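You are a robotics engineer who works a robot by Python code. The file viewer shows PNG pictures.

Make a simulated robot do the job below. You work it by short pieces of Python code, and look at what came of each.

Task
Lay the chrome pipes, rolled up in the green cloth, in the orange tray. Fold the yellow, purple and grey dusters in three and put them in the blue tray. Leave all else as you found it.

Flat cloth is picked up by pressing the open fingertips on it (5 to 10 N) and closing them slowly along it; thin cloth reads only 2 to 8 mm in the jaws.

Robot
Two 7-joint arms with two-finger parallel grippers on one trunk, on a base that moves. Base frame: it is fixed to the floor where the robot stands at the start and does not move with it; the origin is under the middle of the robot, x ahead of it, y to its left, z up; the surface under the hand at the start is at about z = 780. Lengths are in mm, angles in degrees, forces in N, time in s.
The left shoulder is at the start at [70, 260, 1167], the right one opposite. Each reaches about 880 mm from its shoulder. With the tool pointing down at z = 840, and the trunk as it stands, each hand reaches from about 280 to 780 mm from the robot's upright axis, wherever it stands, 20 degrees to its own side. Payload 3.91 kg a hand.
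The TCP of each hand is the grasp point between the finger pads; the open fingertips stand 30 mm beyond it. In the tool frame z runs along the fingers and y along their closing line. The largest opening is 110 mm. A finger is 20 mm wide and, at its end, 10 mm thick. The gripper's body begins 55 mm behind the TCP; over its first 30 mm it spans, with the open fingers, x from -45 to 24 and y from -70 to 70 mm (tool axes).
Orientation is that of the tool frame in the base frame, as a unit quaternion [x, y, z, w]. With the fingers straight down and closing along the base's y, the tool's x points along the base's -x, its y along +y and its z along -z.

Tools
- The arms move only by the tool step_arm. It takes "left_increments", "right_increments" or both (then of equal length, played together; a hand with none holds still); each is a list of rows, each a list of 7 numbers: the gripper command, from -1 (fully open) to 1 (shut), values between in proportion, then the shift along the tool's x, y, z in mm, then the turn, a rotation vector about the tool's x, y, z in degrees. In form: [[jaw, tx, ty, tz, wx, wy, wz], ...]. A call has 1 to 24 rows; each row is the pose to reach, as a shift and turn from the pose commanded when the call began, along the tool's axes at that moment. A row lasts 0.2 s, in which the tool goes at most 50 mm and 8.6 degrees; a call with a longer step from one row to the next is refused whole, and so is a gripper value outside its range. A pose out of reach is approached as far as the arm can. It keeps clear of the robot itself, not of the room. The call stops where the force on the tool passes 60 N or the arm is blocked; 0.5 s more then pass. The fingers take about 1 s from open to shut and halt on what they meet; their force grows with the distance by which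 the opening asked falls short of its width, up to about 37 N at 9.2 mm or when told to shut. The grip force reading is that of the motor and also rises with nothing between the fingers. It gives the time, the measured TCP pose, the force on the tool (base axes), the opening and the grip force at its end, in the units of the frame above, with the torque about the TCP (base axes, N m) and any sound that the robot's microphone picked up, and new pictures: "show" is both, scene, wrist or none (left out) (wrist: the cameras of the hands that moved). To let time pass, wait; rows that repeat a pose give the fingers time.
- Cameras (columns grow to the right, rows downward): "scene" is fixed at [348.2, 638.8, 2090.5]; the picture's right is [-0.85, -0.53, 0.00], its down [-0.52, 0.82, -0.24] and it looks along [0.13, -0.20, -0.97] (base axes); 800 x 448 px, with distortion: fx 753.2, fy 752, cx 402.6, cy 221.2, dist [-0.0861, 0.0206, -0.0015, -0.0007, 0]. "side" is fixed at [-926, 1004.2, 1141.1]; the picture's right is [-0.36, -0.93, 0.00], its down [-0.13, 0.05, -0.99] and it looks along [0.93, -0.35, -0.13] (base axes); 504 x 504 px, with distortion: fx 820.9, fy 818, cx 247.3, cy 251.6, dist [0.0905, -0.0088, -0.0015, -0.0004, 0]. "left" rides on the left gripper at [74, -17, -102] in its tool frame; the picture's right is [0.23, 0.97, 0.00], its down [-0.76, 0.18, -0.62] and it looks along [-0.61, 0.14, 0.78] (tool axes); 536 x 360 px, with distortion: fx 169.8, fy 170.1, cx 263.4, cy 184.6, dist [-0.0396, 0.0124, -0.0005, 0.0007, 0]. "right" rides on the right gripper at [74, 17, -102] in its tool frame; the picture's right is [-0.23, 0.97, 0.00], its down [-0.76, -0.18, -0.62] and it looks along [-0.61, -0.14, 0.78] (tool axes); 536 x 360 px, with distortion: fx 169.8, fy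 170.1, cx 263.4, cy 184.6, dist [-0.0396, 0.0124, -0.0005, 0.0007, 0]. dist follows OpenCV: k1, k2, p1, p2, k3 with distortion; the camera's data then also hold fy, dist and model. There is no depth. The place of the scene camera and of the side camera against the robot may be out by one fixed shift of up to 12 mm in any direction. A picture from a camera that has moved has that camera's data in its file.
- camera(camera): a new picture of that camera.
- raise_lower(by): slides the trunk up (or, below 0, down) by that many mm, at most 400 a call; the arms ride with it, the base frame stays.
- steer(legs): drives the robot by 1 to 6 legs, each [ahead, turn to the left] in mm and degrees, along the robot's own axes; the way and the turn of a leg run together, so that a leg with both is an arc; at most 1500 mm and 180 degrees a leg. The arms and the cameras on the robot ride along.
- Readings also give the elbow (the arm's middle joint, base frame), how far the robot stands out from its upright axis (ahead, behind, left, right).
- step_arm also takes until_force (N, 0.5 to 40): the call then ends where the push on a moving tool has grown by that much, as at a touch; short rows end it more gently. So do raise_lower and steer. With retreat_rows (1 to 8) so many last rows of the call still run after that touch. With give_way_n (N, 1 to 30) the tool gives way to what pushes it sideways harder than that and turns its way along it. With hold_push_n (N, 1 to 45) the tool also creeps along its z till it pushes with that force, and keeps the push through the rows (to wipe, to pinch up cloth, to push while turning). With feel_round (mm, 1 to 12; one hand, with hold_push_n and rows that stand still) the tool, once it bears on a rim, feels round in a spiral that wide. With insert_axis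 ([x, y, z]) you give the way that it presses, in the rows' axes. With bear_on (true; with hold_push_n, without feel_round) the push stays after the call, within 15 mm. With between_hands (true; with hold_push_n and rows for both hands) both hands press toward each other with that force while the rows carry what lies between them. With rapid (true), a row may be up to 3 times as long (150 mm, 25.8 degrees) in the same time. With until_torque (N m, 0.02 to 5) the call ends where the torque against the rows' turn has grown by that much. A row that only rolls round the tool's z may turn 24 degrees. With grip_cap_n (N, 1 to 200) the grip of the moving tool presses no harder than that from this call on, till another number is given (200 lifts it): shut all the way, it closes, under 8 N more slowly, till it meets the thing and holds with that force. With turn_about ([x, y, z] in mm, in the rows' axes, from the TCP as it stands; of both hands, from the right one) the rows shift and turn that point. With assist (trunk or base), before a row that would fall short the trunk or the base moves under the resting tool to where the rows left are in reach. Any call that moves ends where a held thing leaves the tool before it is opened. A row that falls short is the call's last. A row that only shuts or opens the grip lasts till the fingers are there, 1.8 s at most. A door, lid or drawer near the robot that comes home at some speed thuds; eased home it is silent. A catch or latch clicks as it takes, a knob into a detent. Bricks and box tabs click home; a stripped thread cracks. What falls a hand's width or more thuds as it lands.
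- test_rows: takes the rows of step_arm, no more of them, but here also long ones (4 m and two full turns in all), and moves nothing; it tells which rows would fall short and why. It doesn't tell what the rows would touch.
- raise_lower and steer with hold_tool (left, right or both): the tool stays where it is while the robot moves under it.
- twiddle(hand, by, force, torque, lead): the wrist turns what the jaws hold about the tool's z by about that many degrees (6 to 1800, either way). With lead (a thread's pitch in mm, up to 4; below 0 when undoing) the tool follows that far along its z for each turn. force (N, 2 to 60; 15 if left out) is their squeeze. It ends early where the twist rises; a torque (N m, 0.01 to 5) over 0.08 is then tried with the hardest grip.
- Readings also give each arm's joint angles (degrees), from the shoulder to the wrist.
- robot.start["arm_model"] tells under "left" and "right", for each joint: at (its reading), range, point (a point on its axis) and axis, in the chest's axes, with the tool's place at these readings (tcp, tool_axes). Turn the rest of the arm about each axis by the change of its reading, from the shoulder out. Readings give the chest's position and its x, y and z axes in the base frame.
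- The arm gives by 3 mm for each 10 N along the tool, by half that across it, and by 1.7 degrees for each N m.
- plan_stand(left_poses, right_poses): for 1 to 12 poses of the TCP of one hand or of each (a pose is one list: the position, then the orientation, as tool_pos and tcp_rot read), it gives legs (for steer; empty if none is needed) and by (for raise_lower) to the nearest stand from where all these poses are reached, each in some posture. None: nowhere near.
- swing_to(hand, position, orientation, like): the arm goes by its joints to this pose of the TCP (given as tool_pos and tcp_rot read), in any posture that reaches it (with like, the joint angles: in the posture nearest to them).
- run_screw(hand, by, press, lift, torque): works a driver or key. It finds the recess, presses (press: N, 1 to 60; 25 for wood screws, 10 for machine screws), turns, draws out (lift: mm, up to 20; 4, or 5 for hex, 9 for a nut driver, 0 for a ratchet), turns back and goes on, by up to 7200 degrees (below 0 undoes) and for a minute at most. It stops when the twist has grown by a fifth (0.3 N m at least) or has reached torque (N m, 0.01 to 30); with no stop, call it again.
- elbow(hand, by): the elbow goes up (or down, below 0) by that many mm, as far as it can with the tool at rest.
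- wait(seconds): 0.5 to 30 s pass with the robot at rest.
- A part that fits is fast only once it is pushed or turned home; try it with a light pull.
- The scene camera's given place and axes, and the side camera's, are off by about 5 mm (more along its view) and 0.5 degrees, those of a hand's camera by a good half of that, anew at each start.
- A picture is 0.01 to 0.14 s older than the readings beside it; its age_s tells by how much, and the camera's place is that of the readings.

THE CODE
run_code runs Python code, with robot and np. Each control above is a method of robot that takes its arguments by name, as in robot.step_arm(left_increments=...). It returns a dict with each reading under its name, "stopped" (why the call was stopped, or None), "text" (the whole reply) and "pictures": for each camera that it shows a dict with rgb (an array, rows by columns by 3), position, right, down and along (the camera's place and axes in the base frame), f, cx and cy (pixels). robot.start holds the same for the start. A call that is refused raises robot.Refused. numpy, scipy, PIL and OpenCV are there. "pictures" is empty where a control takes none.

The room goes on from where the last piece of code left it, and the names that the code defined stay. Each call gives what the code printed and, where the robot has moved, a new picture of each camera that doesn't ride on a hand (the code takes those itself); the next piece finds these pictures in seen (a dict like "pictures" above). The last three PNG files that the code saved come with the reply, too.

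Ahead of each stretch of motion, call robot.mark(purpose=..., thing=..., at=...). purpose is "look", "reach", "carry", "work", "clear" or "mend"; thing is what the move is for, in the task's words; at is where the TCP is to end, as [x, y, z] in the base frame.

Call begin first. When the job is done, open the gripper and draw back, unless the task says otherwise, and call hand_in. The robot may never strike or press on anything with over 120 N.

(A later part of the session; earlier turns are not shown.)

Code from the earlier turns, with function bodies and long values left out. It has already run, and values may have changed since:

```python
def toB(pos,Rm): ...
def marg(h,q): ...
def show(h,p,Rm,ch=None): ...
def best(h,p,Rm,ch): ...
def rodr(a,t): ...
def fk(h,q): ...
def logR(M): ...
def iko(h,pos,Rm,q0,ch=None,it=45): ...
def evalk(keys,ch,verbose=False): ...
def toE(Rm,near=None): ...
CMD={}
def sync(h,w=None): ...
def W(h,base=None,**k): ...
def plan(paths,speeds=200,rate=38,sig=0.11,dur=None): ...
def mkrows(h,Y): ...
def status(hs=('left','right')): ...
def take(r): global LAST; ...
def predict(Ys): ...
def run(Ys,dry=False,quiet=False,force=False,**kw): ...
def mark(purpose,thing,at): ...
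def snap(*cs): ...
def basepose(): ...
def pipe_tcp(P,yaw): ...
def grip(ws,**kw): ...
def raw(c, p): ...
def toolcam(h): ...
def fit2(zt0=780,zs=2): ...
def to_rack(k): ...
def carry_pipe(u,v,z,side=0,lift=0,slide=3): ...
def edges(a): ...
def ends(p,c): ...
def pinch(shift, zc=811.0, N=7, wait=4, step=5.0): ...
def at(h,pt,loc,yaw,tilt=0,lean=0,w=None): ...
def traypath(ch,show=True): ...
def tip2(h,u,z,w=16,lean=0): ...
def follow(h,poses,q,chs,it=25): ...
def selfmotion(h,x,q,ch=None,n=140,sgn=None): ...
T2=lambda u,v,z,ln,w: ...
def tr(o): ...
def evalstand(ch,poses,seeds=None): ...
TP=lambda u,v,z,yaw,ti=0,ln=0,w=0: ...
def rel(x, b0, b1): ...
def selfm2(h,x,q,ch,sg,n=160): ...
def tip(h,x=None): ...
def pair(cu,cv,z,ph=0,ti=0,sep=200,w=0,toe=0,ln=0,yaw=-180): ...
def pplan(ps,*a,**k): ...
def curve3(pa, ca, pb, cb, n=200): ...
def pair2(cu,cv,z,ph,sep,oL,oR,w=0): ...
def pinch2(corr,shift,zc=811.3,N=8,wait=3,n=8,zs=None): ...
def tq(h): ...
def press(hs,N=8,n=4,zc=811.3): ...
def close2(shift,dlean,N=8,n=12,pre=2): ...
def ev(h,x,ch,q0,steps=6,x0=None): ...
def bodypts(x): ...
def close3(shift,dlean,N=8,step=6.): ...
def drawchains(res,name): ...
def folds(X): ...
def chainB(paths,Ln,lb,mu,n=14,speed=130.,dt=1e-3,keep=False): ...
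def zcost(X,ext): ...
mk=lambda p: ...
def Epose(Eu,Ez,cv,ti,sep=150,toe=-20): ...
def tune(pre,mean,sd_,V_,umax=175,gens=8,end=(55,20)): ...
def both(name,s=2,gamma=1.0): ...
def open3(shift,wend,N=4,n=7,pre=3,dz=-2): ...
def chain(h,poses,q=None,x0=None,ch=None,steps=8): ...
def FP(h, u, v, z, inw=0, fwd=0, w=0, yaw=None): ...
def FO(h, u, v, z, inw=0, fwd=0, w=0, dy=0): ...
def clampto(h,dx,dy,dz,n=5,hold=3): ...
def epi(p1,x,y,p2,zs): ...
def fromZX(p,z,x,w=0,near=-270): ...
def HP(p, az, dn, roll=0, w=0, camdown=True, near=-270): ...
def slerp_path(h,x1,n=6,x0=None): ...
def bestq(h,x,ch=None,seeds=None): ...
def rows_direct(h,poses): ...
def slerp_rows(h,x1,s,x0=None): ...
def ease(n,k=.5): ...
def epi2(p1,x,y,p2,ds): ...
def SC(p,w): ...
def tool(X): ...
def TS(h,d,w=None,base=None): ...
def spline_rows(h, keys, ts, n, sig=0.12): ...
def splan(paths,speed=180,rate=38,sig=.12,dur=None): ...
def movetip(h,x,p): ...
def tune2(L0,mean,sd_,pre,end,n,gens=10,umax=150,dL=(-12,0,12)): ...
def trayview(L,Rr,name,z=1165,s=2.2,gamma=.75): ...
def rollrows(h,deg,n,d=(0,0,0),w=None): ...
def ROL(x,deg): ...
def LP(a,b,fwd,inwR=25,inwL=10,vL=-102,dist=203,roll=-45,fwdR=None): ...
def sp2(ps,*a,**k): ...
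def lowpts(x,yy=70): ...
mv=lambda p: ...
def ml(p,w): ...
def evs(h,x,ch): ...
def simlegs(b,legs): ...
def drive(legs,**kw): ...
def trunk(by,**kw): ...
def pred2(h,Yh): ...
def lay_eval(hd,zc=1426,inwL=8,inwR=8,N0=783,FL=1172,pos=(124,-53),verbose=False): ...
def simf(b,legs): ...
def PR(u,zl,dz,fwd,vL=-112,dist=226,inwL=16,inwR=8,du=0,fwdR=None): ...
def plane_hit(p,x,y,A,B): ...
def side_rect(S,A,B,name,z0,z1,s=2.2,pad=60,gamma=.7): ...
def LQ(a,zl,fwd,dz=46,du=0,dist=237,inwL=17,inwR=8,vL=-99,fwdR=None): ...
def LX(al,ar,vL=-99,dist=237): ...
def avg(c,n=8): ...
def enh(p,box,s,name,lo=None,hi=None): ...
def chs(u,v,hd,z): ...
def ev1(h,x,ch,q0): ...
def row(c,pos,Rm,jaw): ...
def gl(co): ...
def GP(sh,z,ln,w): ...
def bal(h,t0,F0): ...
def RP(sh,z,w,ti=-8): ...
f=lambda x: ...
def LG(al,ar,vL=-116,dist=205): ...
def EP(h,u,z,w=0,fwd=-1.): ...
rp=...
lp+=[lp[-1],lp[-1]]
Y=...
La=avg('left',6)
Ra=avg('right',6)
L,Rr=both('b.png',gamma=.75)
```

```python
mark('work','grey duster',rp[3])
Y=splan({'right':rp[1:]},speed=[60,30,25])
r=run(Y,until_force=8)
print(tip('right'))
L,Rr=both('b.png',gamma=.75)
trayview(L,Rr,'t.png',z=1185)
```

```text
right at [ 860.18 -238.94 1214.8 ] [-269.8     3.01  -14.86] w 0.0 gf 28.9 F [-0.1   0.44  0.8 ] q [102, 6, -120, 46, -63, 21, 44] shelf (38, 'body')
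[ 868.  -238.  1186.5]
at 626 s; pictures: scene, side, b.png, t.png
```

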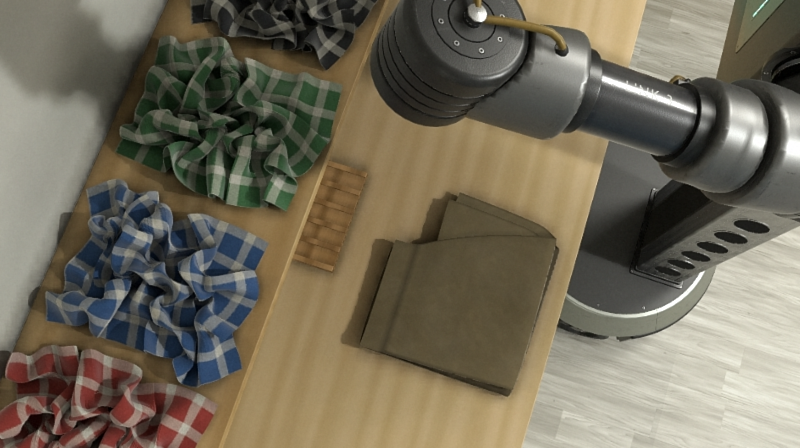

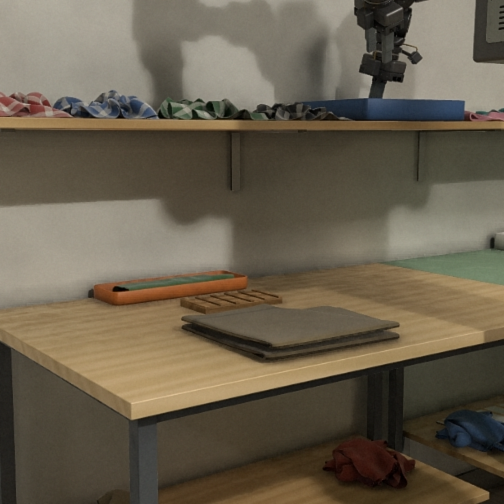

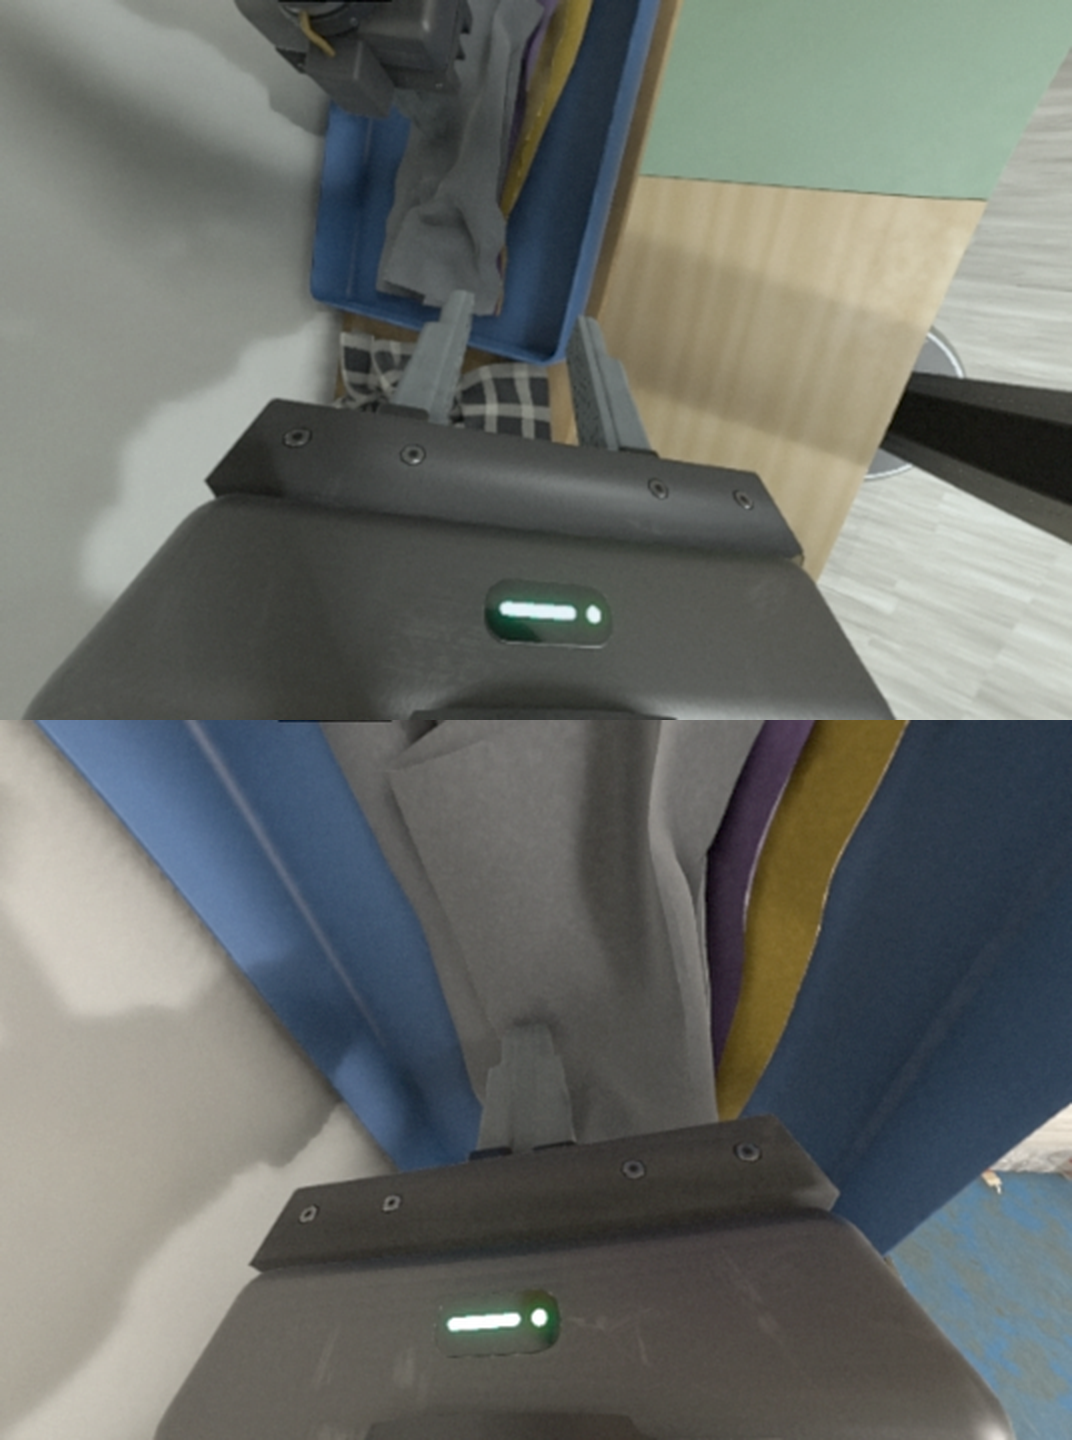

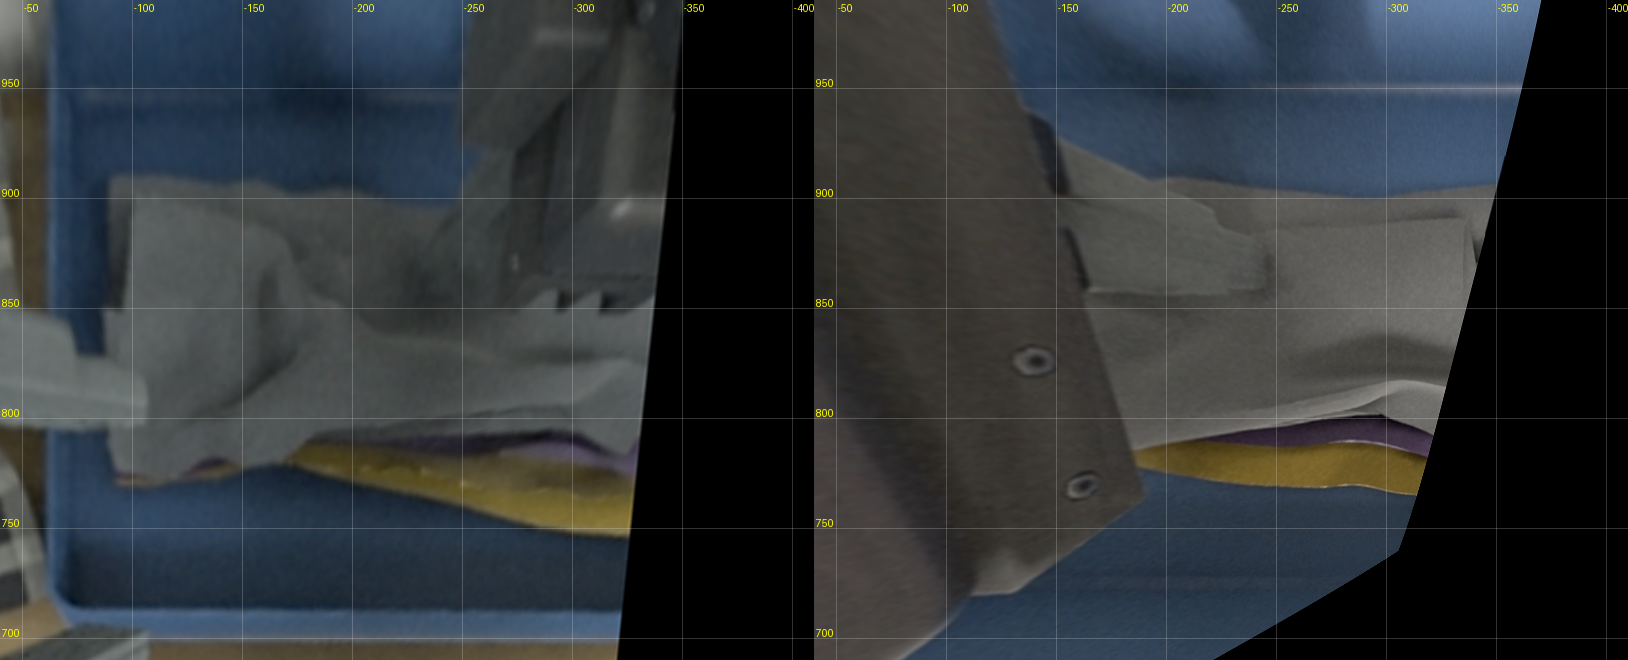

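```python
La=avg('left',6);Ra=avg('right',6)
enh(La,(170,0,320,170),7,'l.png')
enh(Ra,(150,0,460,230),4,'r.png')
```

```text
at 626 s; pictures: l.png, r.png
```

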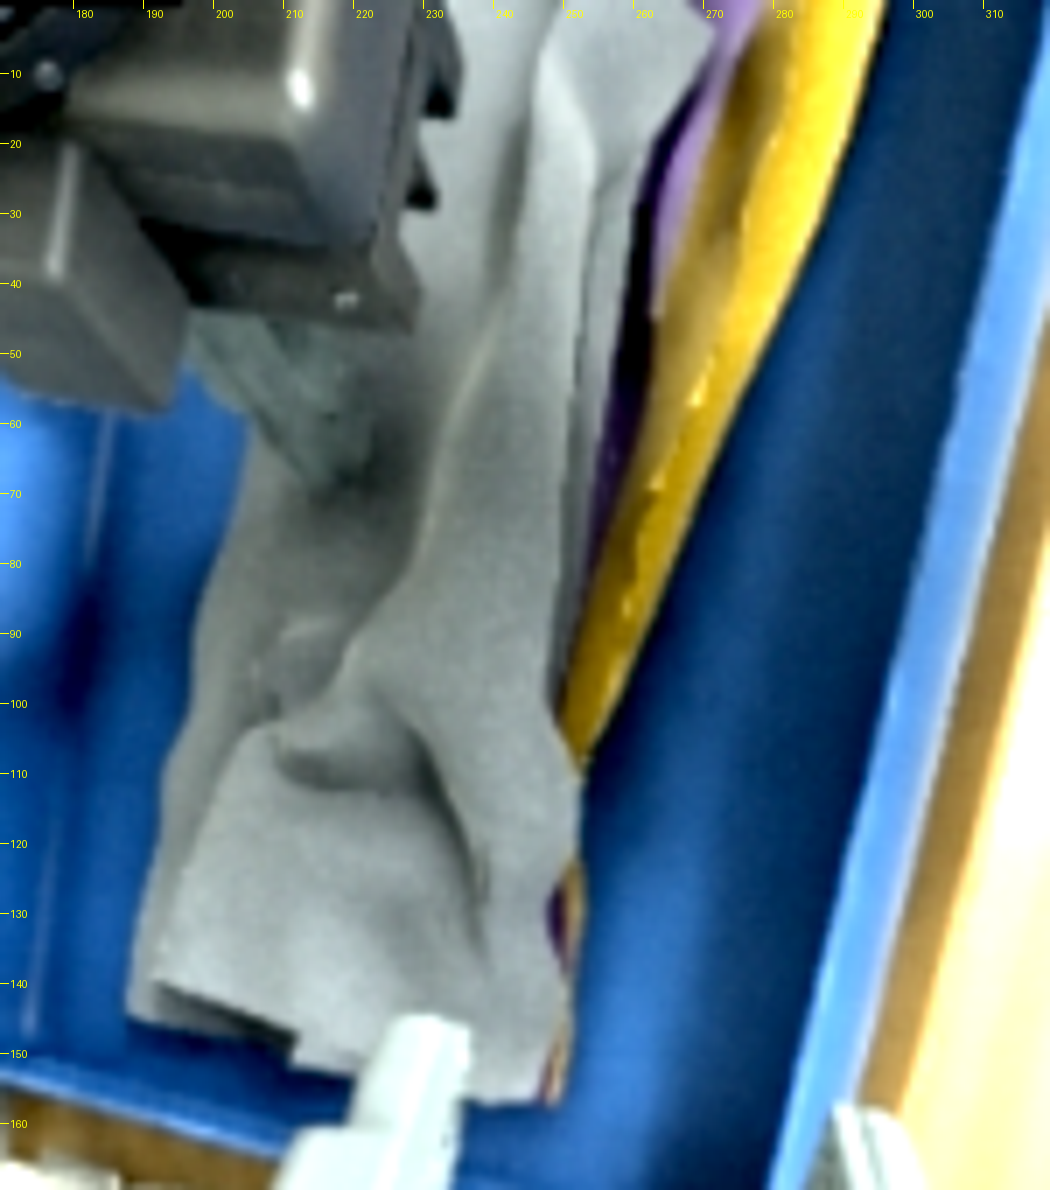

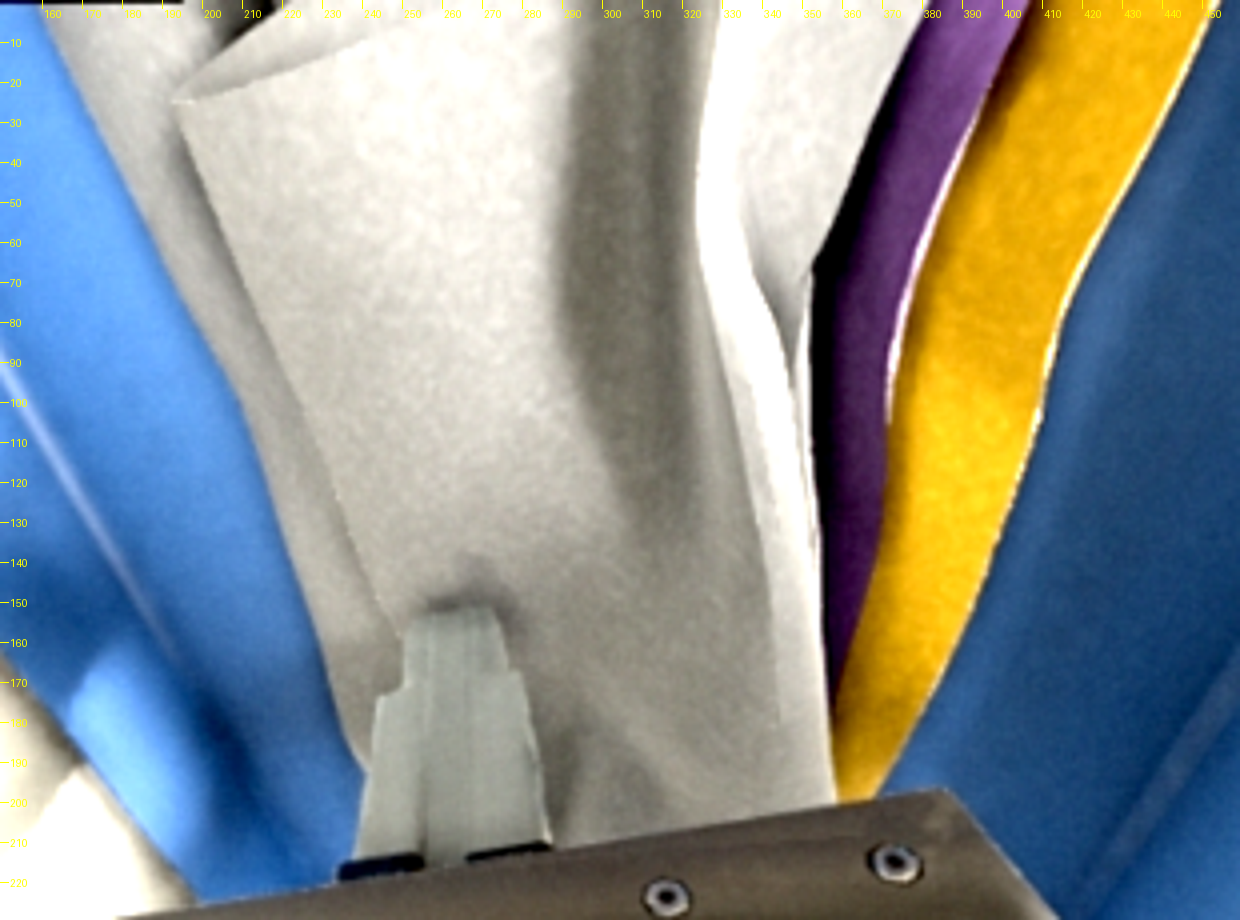

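```python
rp=[FO('right',868.5,-238,1182.5,3,15),FO('right',884,-238,1182,3,15)]
mark('work','grey duster',rp[-1])
Y=splan({'right':rp},speed=[15,25])
r=run(Y,until_force=6)
print(tip('right'))
La=avg('left',4);Ra=avg('right',4)
enh(La,(170,0,320,170),6,'l.png')
enh(Ra,(150,0,460,230),4,'r.png')
trayview(La,Ra,'t.png',z=1185)
```

```text
right at [ 876.05 -239.36 1210.2 ] [-269.87    3.02  -14.87] w 0.0 gf 29.1 F [-0.27  0.17  0.6 ] q [101, 2, -125, 36, -62, 27, 41] shelf (34, 'body')
[ 884. -238. 1182.]
at 628 s; pictures: scene, side, l.png, r.png, t.png
```

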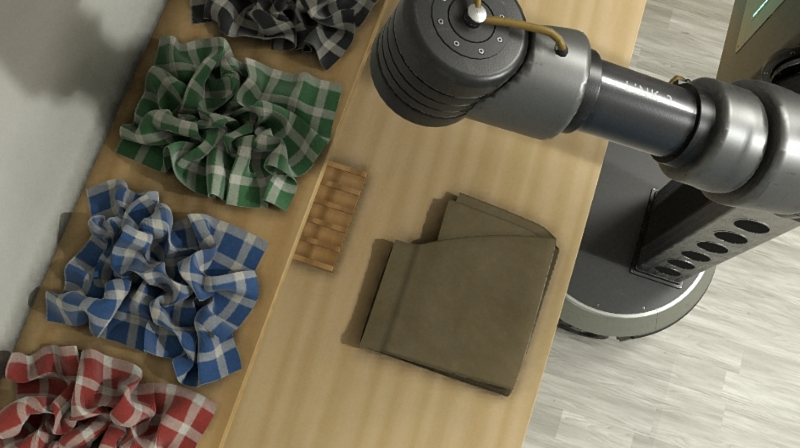

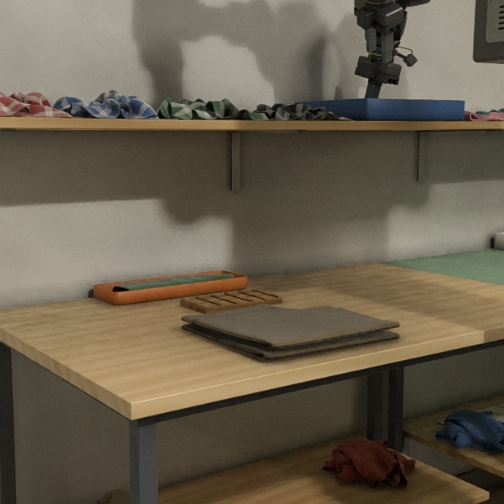

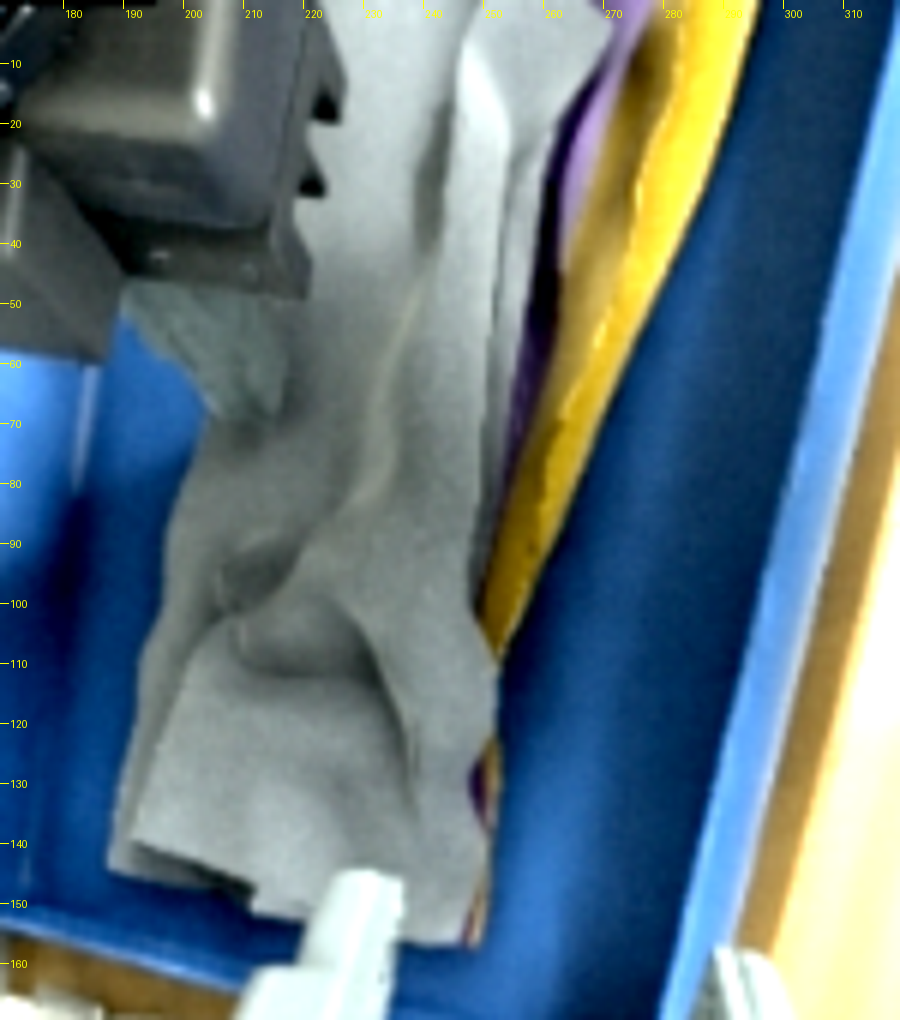

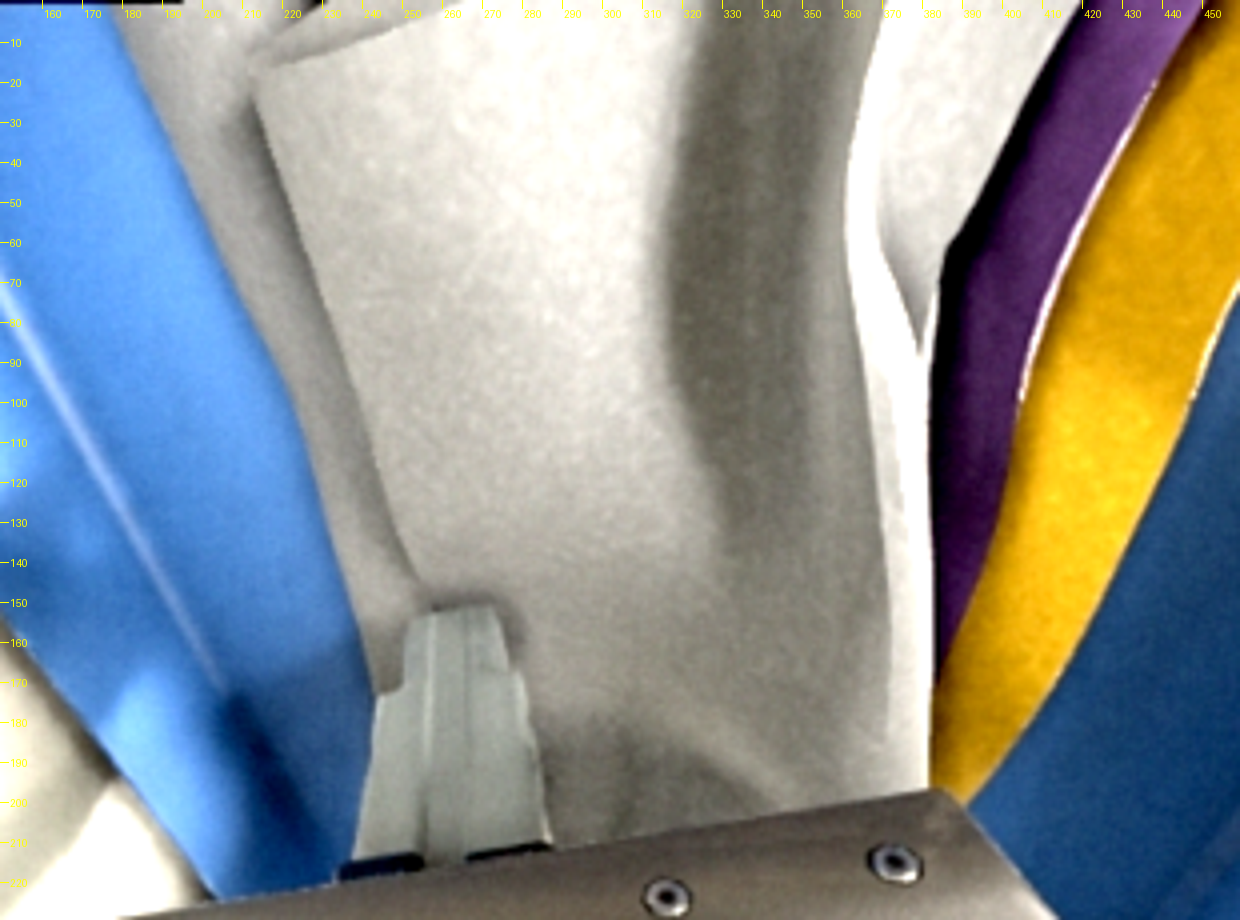

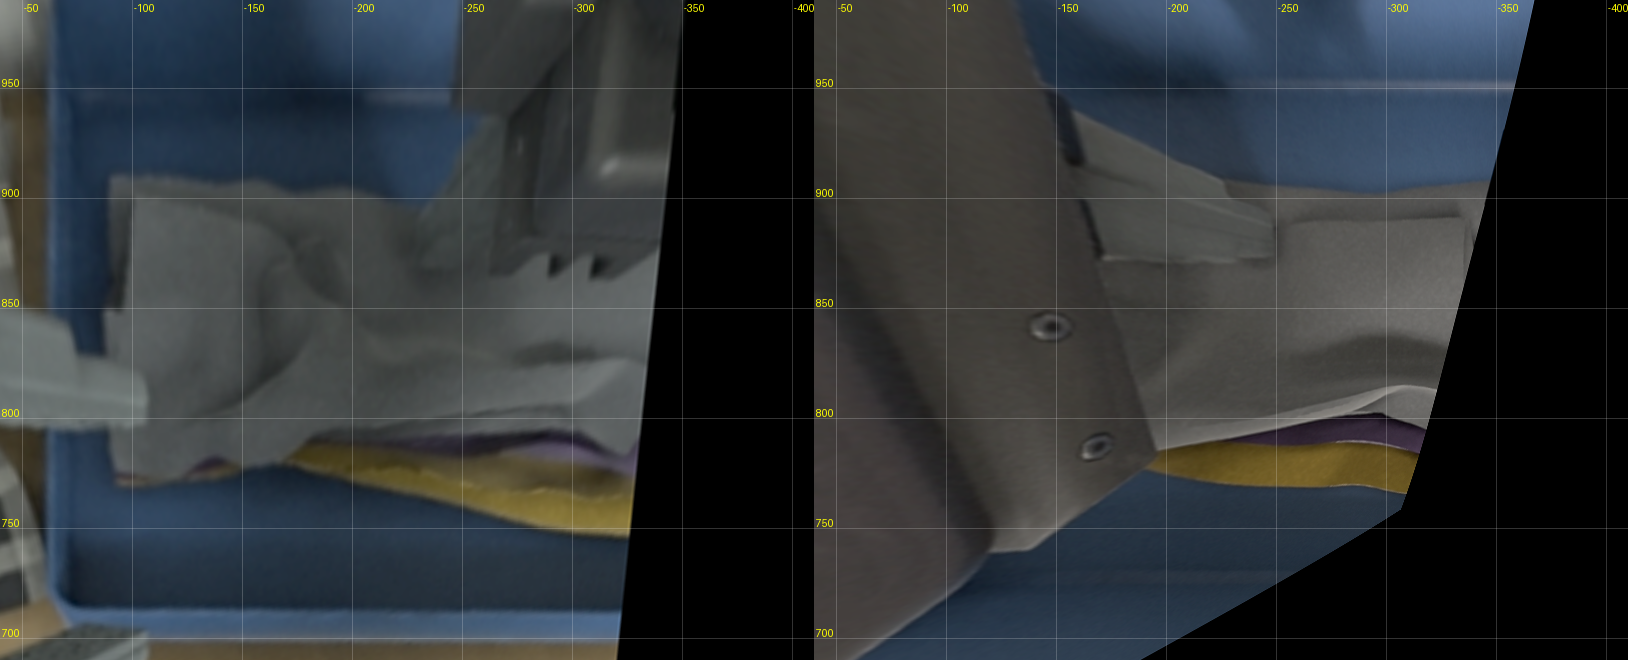

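```python
La0,Ra0=La,Ra
rp=[FO('right',876,-236,1189,3,15),FO('right',858,-232,1190,3,15),FO('right',855,-232,1186,3,15)]
mark('work','grey duster',FO('right',855,-232,1178,3,15))
r=run(splan({'right':rp},speed=[50,60,30]))
Y=splan({'right':[FO('right',855,-232,1173,3,15)]},speed=[8])
r=run(Y,until_force=1.5)
print(tip('right'))
La=avg('left',4);Ra=avg('right',4)
enh(La,(170,0,320,170),6,'l.png')
enh(Ra,(150,0,460,230),4,'r.png')
trayview(La,Ra,'t.png',z=1180)
```

```text
right at [ 847.37 -233.7  1215.  ] [-269.88    3.    -15.03] w 0.0 gf 29.2 F [-0.22  0.36  0.8 ] q [103, 9, -117, 53, -64, 17, 47] shelf (38, 'body')
STOPPED stopped in row 10 (right hand): the force on the tool changed by as much as was asked; the commanded pose now lies on the row's line, as far along as the tool got
right at [ 847.92 -233.53 1203.3 ] [-269.87    3.02  -14.87] w 0.0 gf 29.1 F [-0.03  0.73  1.4 ] q [102, 9, -117, 52, -63, 16, 47] shelf (26, 'body')
[ 855.61 -231.93 1174.35]
at 632 s; pictures: scene, side, l.png, r.png, t.png
```

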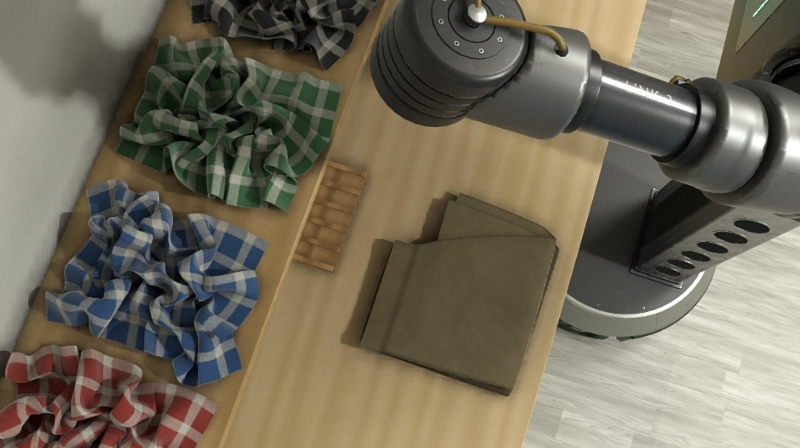

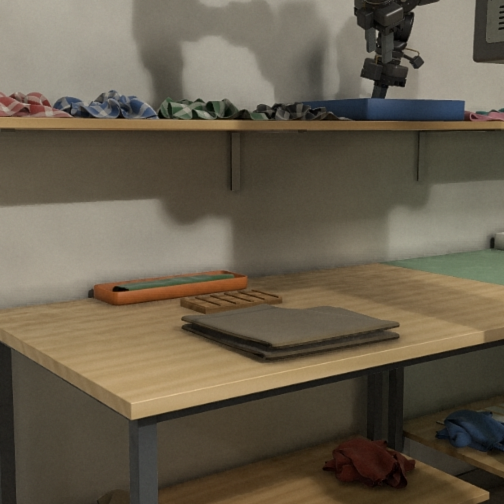

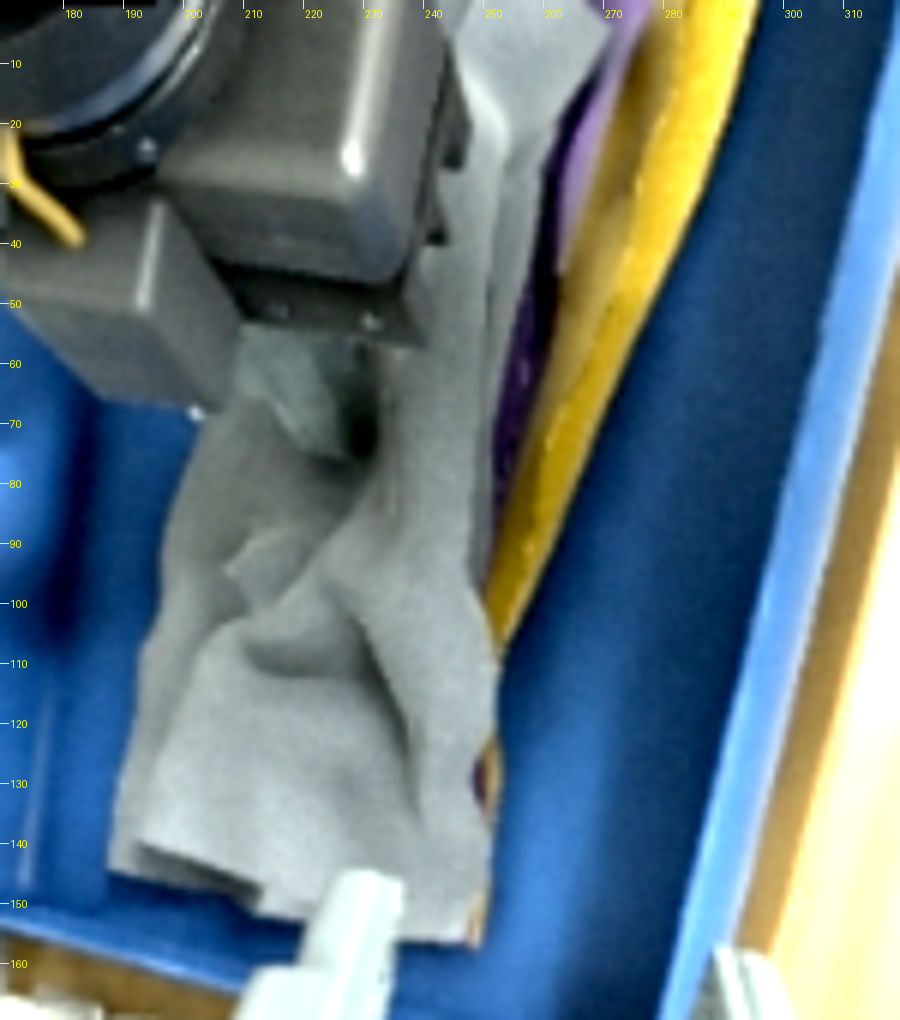

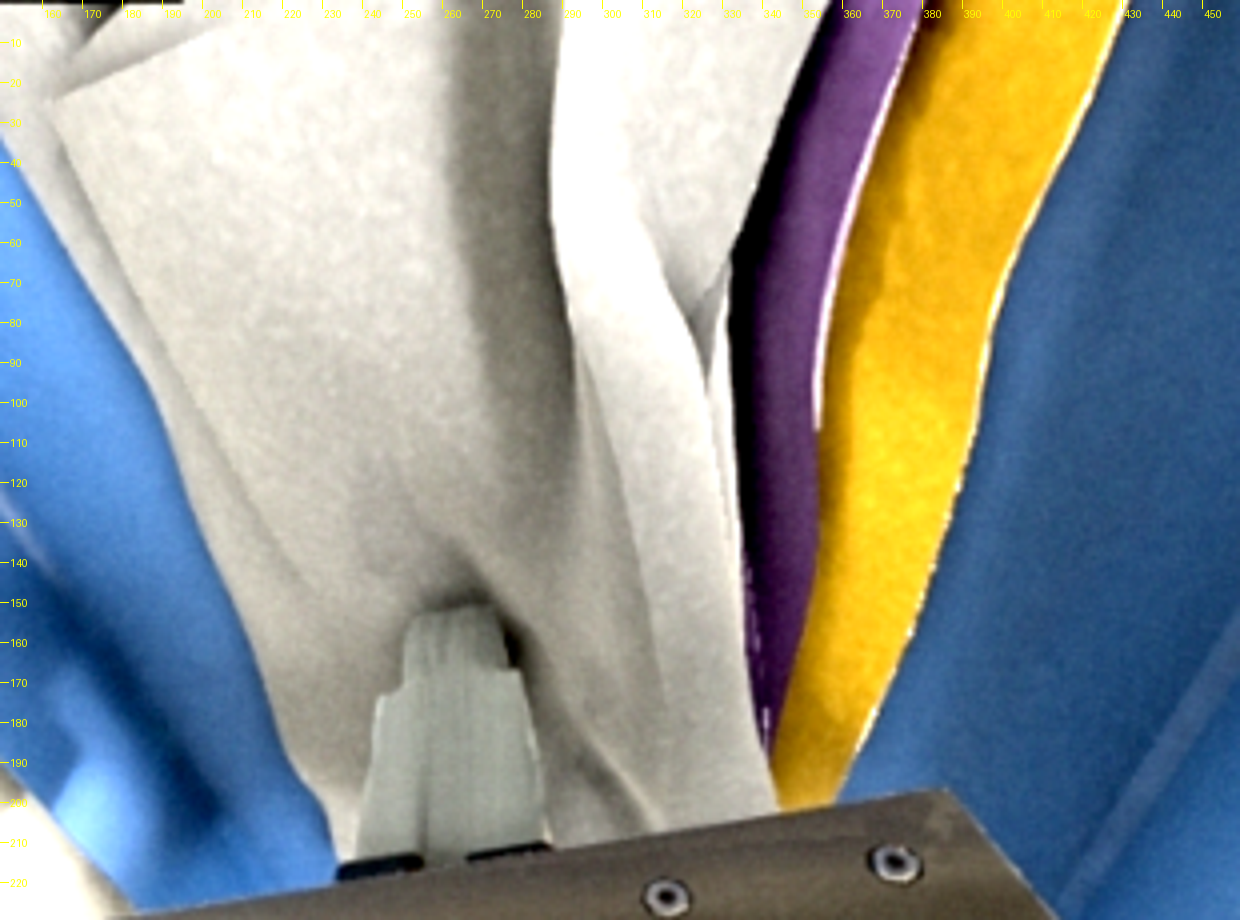

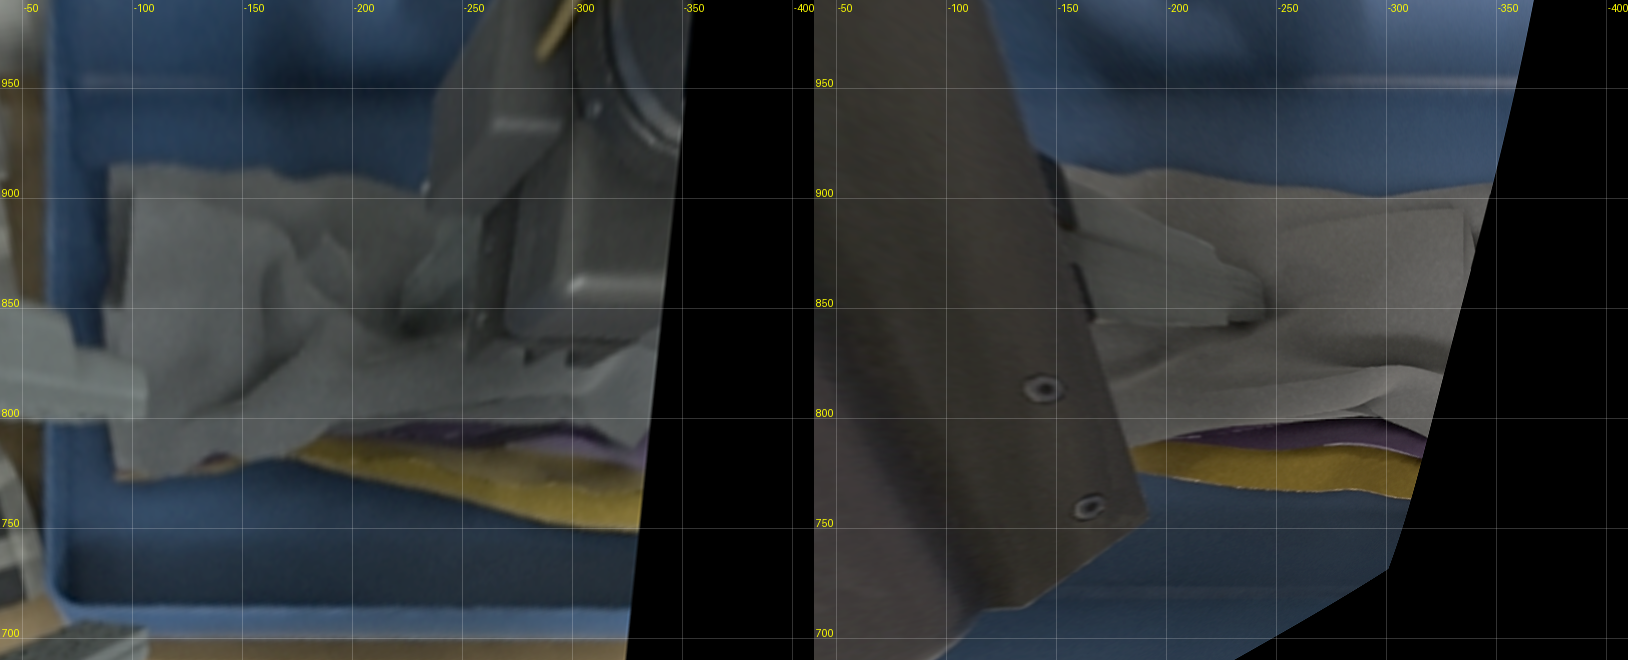

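```python
rp=[FO('right',859,-232,1176.5,3,15),FO('right',871,-232,1176.5,3,15)]
mark('work','grey duster',rp[-1])
r=run(splan({'right':rp},speed=[15,20]),until_force=5)
print(tip('right'))
La=avg('left',4);Ra=avg('right',4)
enh(La,(170,0,320,170),6,'l.png')
enh(Ra,(150,0,460,230),4,'r.png')
trayview(La,Ra,'t.png',z=1180)
```

```text
right at [ 862.82 -233.3  1205.2 ] [-269.87    3.02  -14.87] w 0.0 gf 28.7 F [-0.15  0.24  0.7 ] q [101, 5, -120, 44, -63, 21, 44] shelf (28, 'body')
[ 871.  -232.  1176.5]
at 634 s; pictures: scene, side, l.png, r.png, t.png
```

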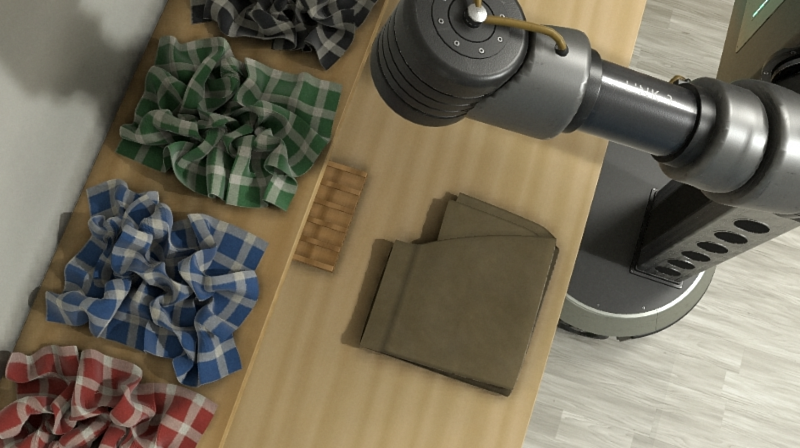

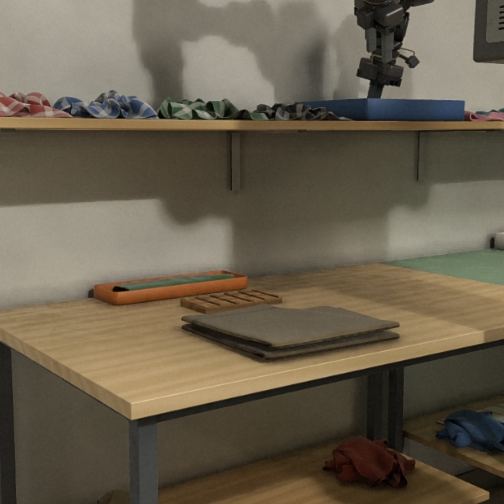

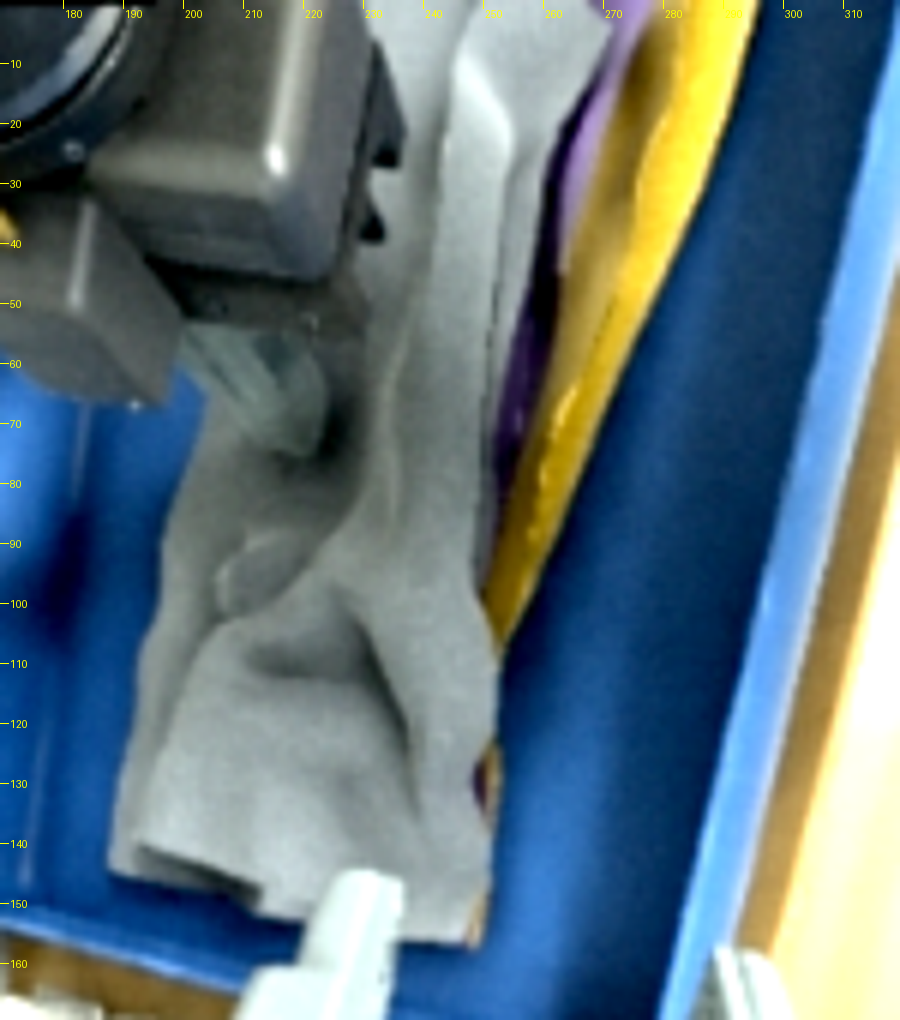

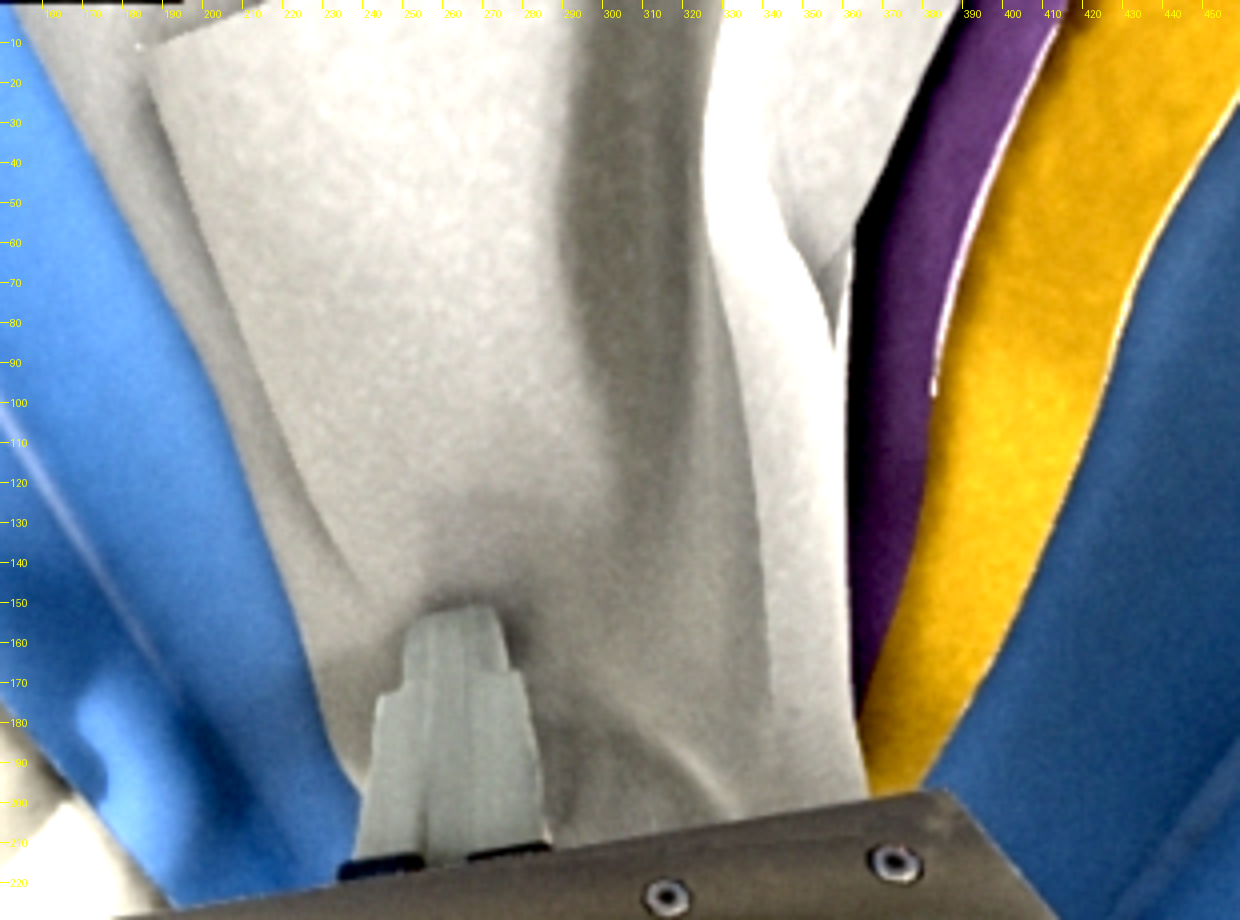

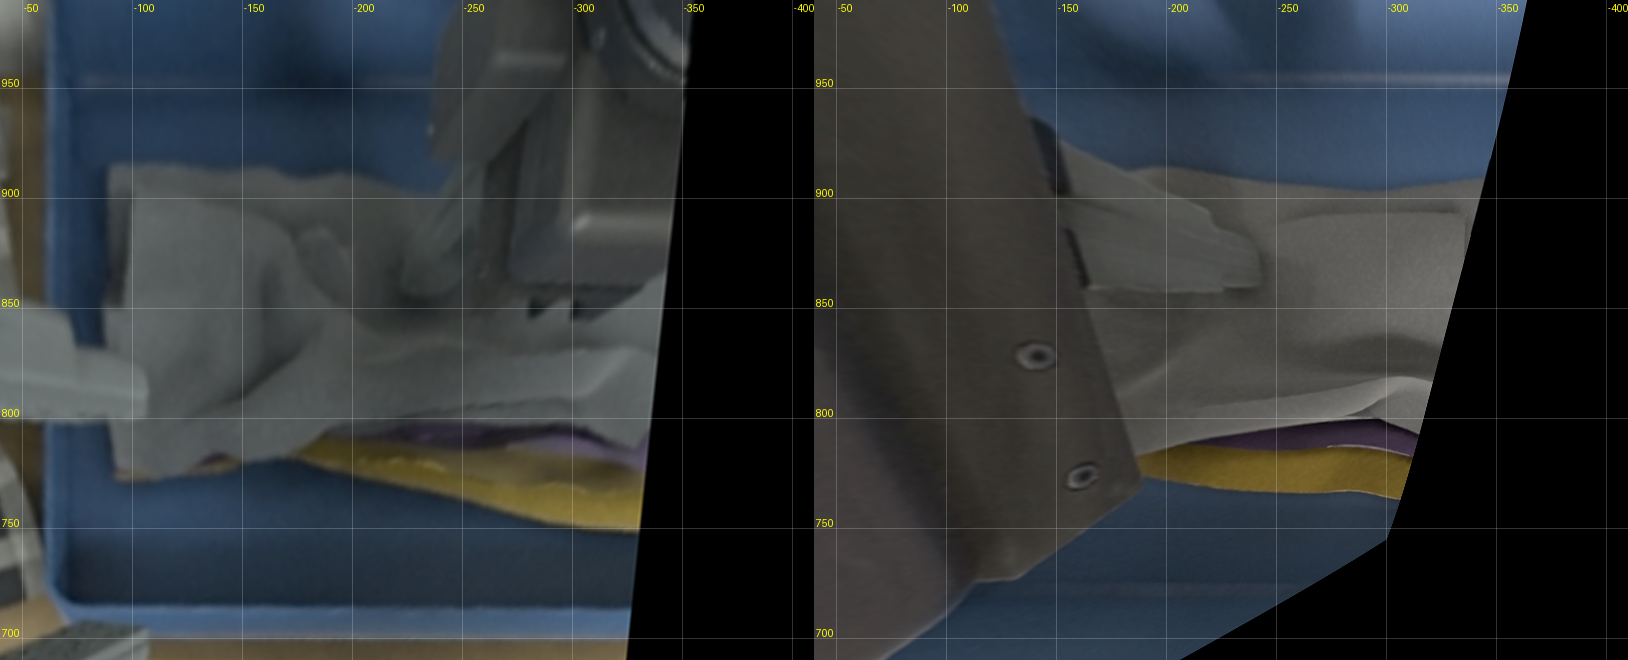

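```python
mark('work','grey duster',FO('right',884,-232,1172,3,15))
r=run(splan({'right':[FO('right',871.5,-232,1168,3,15)]},speed=[8]),until_force=2.0)
t0=tip('right');print(t0)
r=run(splan({'right':[FO('right',t0[0]+12,-232,t0[2],3,15)]},speed=[20]),until_force=6)
print(tip('right'))
La=avg('left',4);Ra=avg('right',4)
enh(La,(170,0,320,170),6,'l.png')
enh(Ra,(150,0,460,230),4,'r.png')
trayview(La,Ra,'t.png',z=1180)
```

```text
STOPPED stopped in row 7 (right hand): the force on the tool changed by as much as was asked; the commanded pose now lies on the row's line, as far along as the tool got
right at [ 863.13 -233.28 1201.1 ] [-269.86    2.93  -14.94] w 0.0 gf 28.9 F [-0.39  0.51  2.3 ] q [101, 5, -120, 44, -63, 20, 44] shelf (25, 'body')
[ 870.85 -231.73 1172.15]
right at [ 874.29 -233.16 1201.1 ] [-270.31    3.11  -15.27] w 0.0 gf 28.9 F [-0.92  0.43  2.  ] q [100, 2, -122, 37, -62, 24, 42] shelf (24, 'body')
[ 882.85 -232.   1172.15]
at 637 s; pictures: scene, side, l.png, r.png, t.png
```

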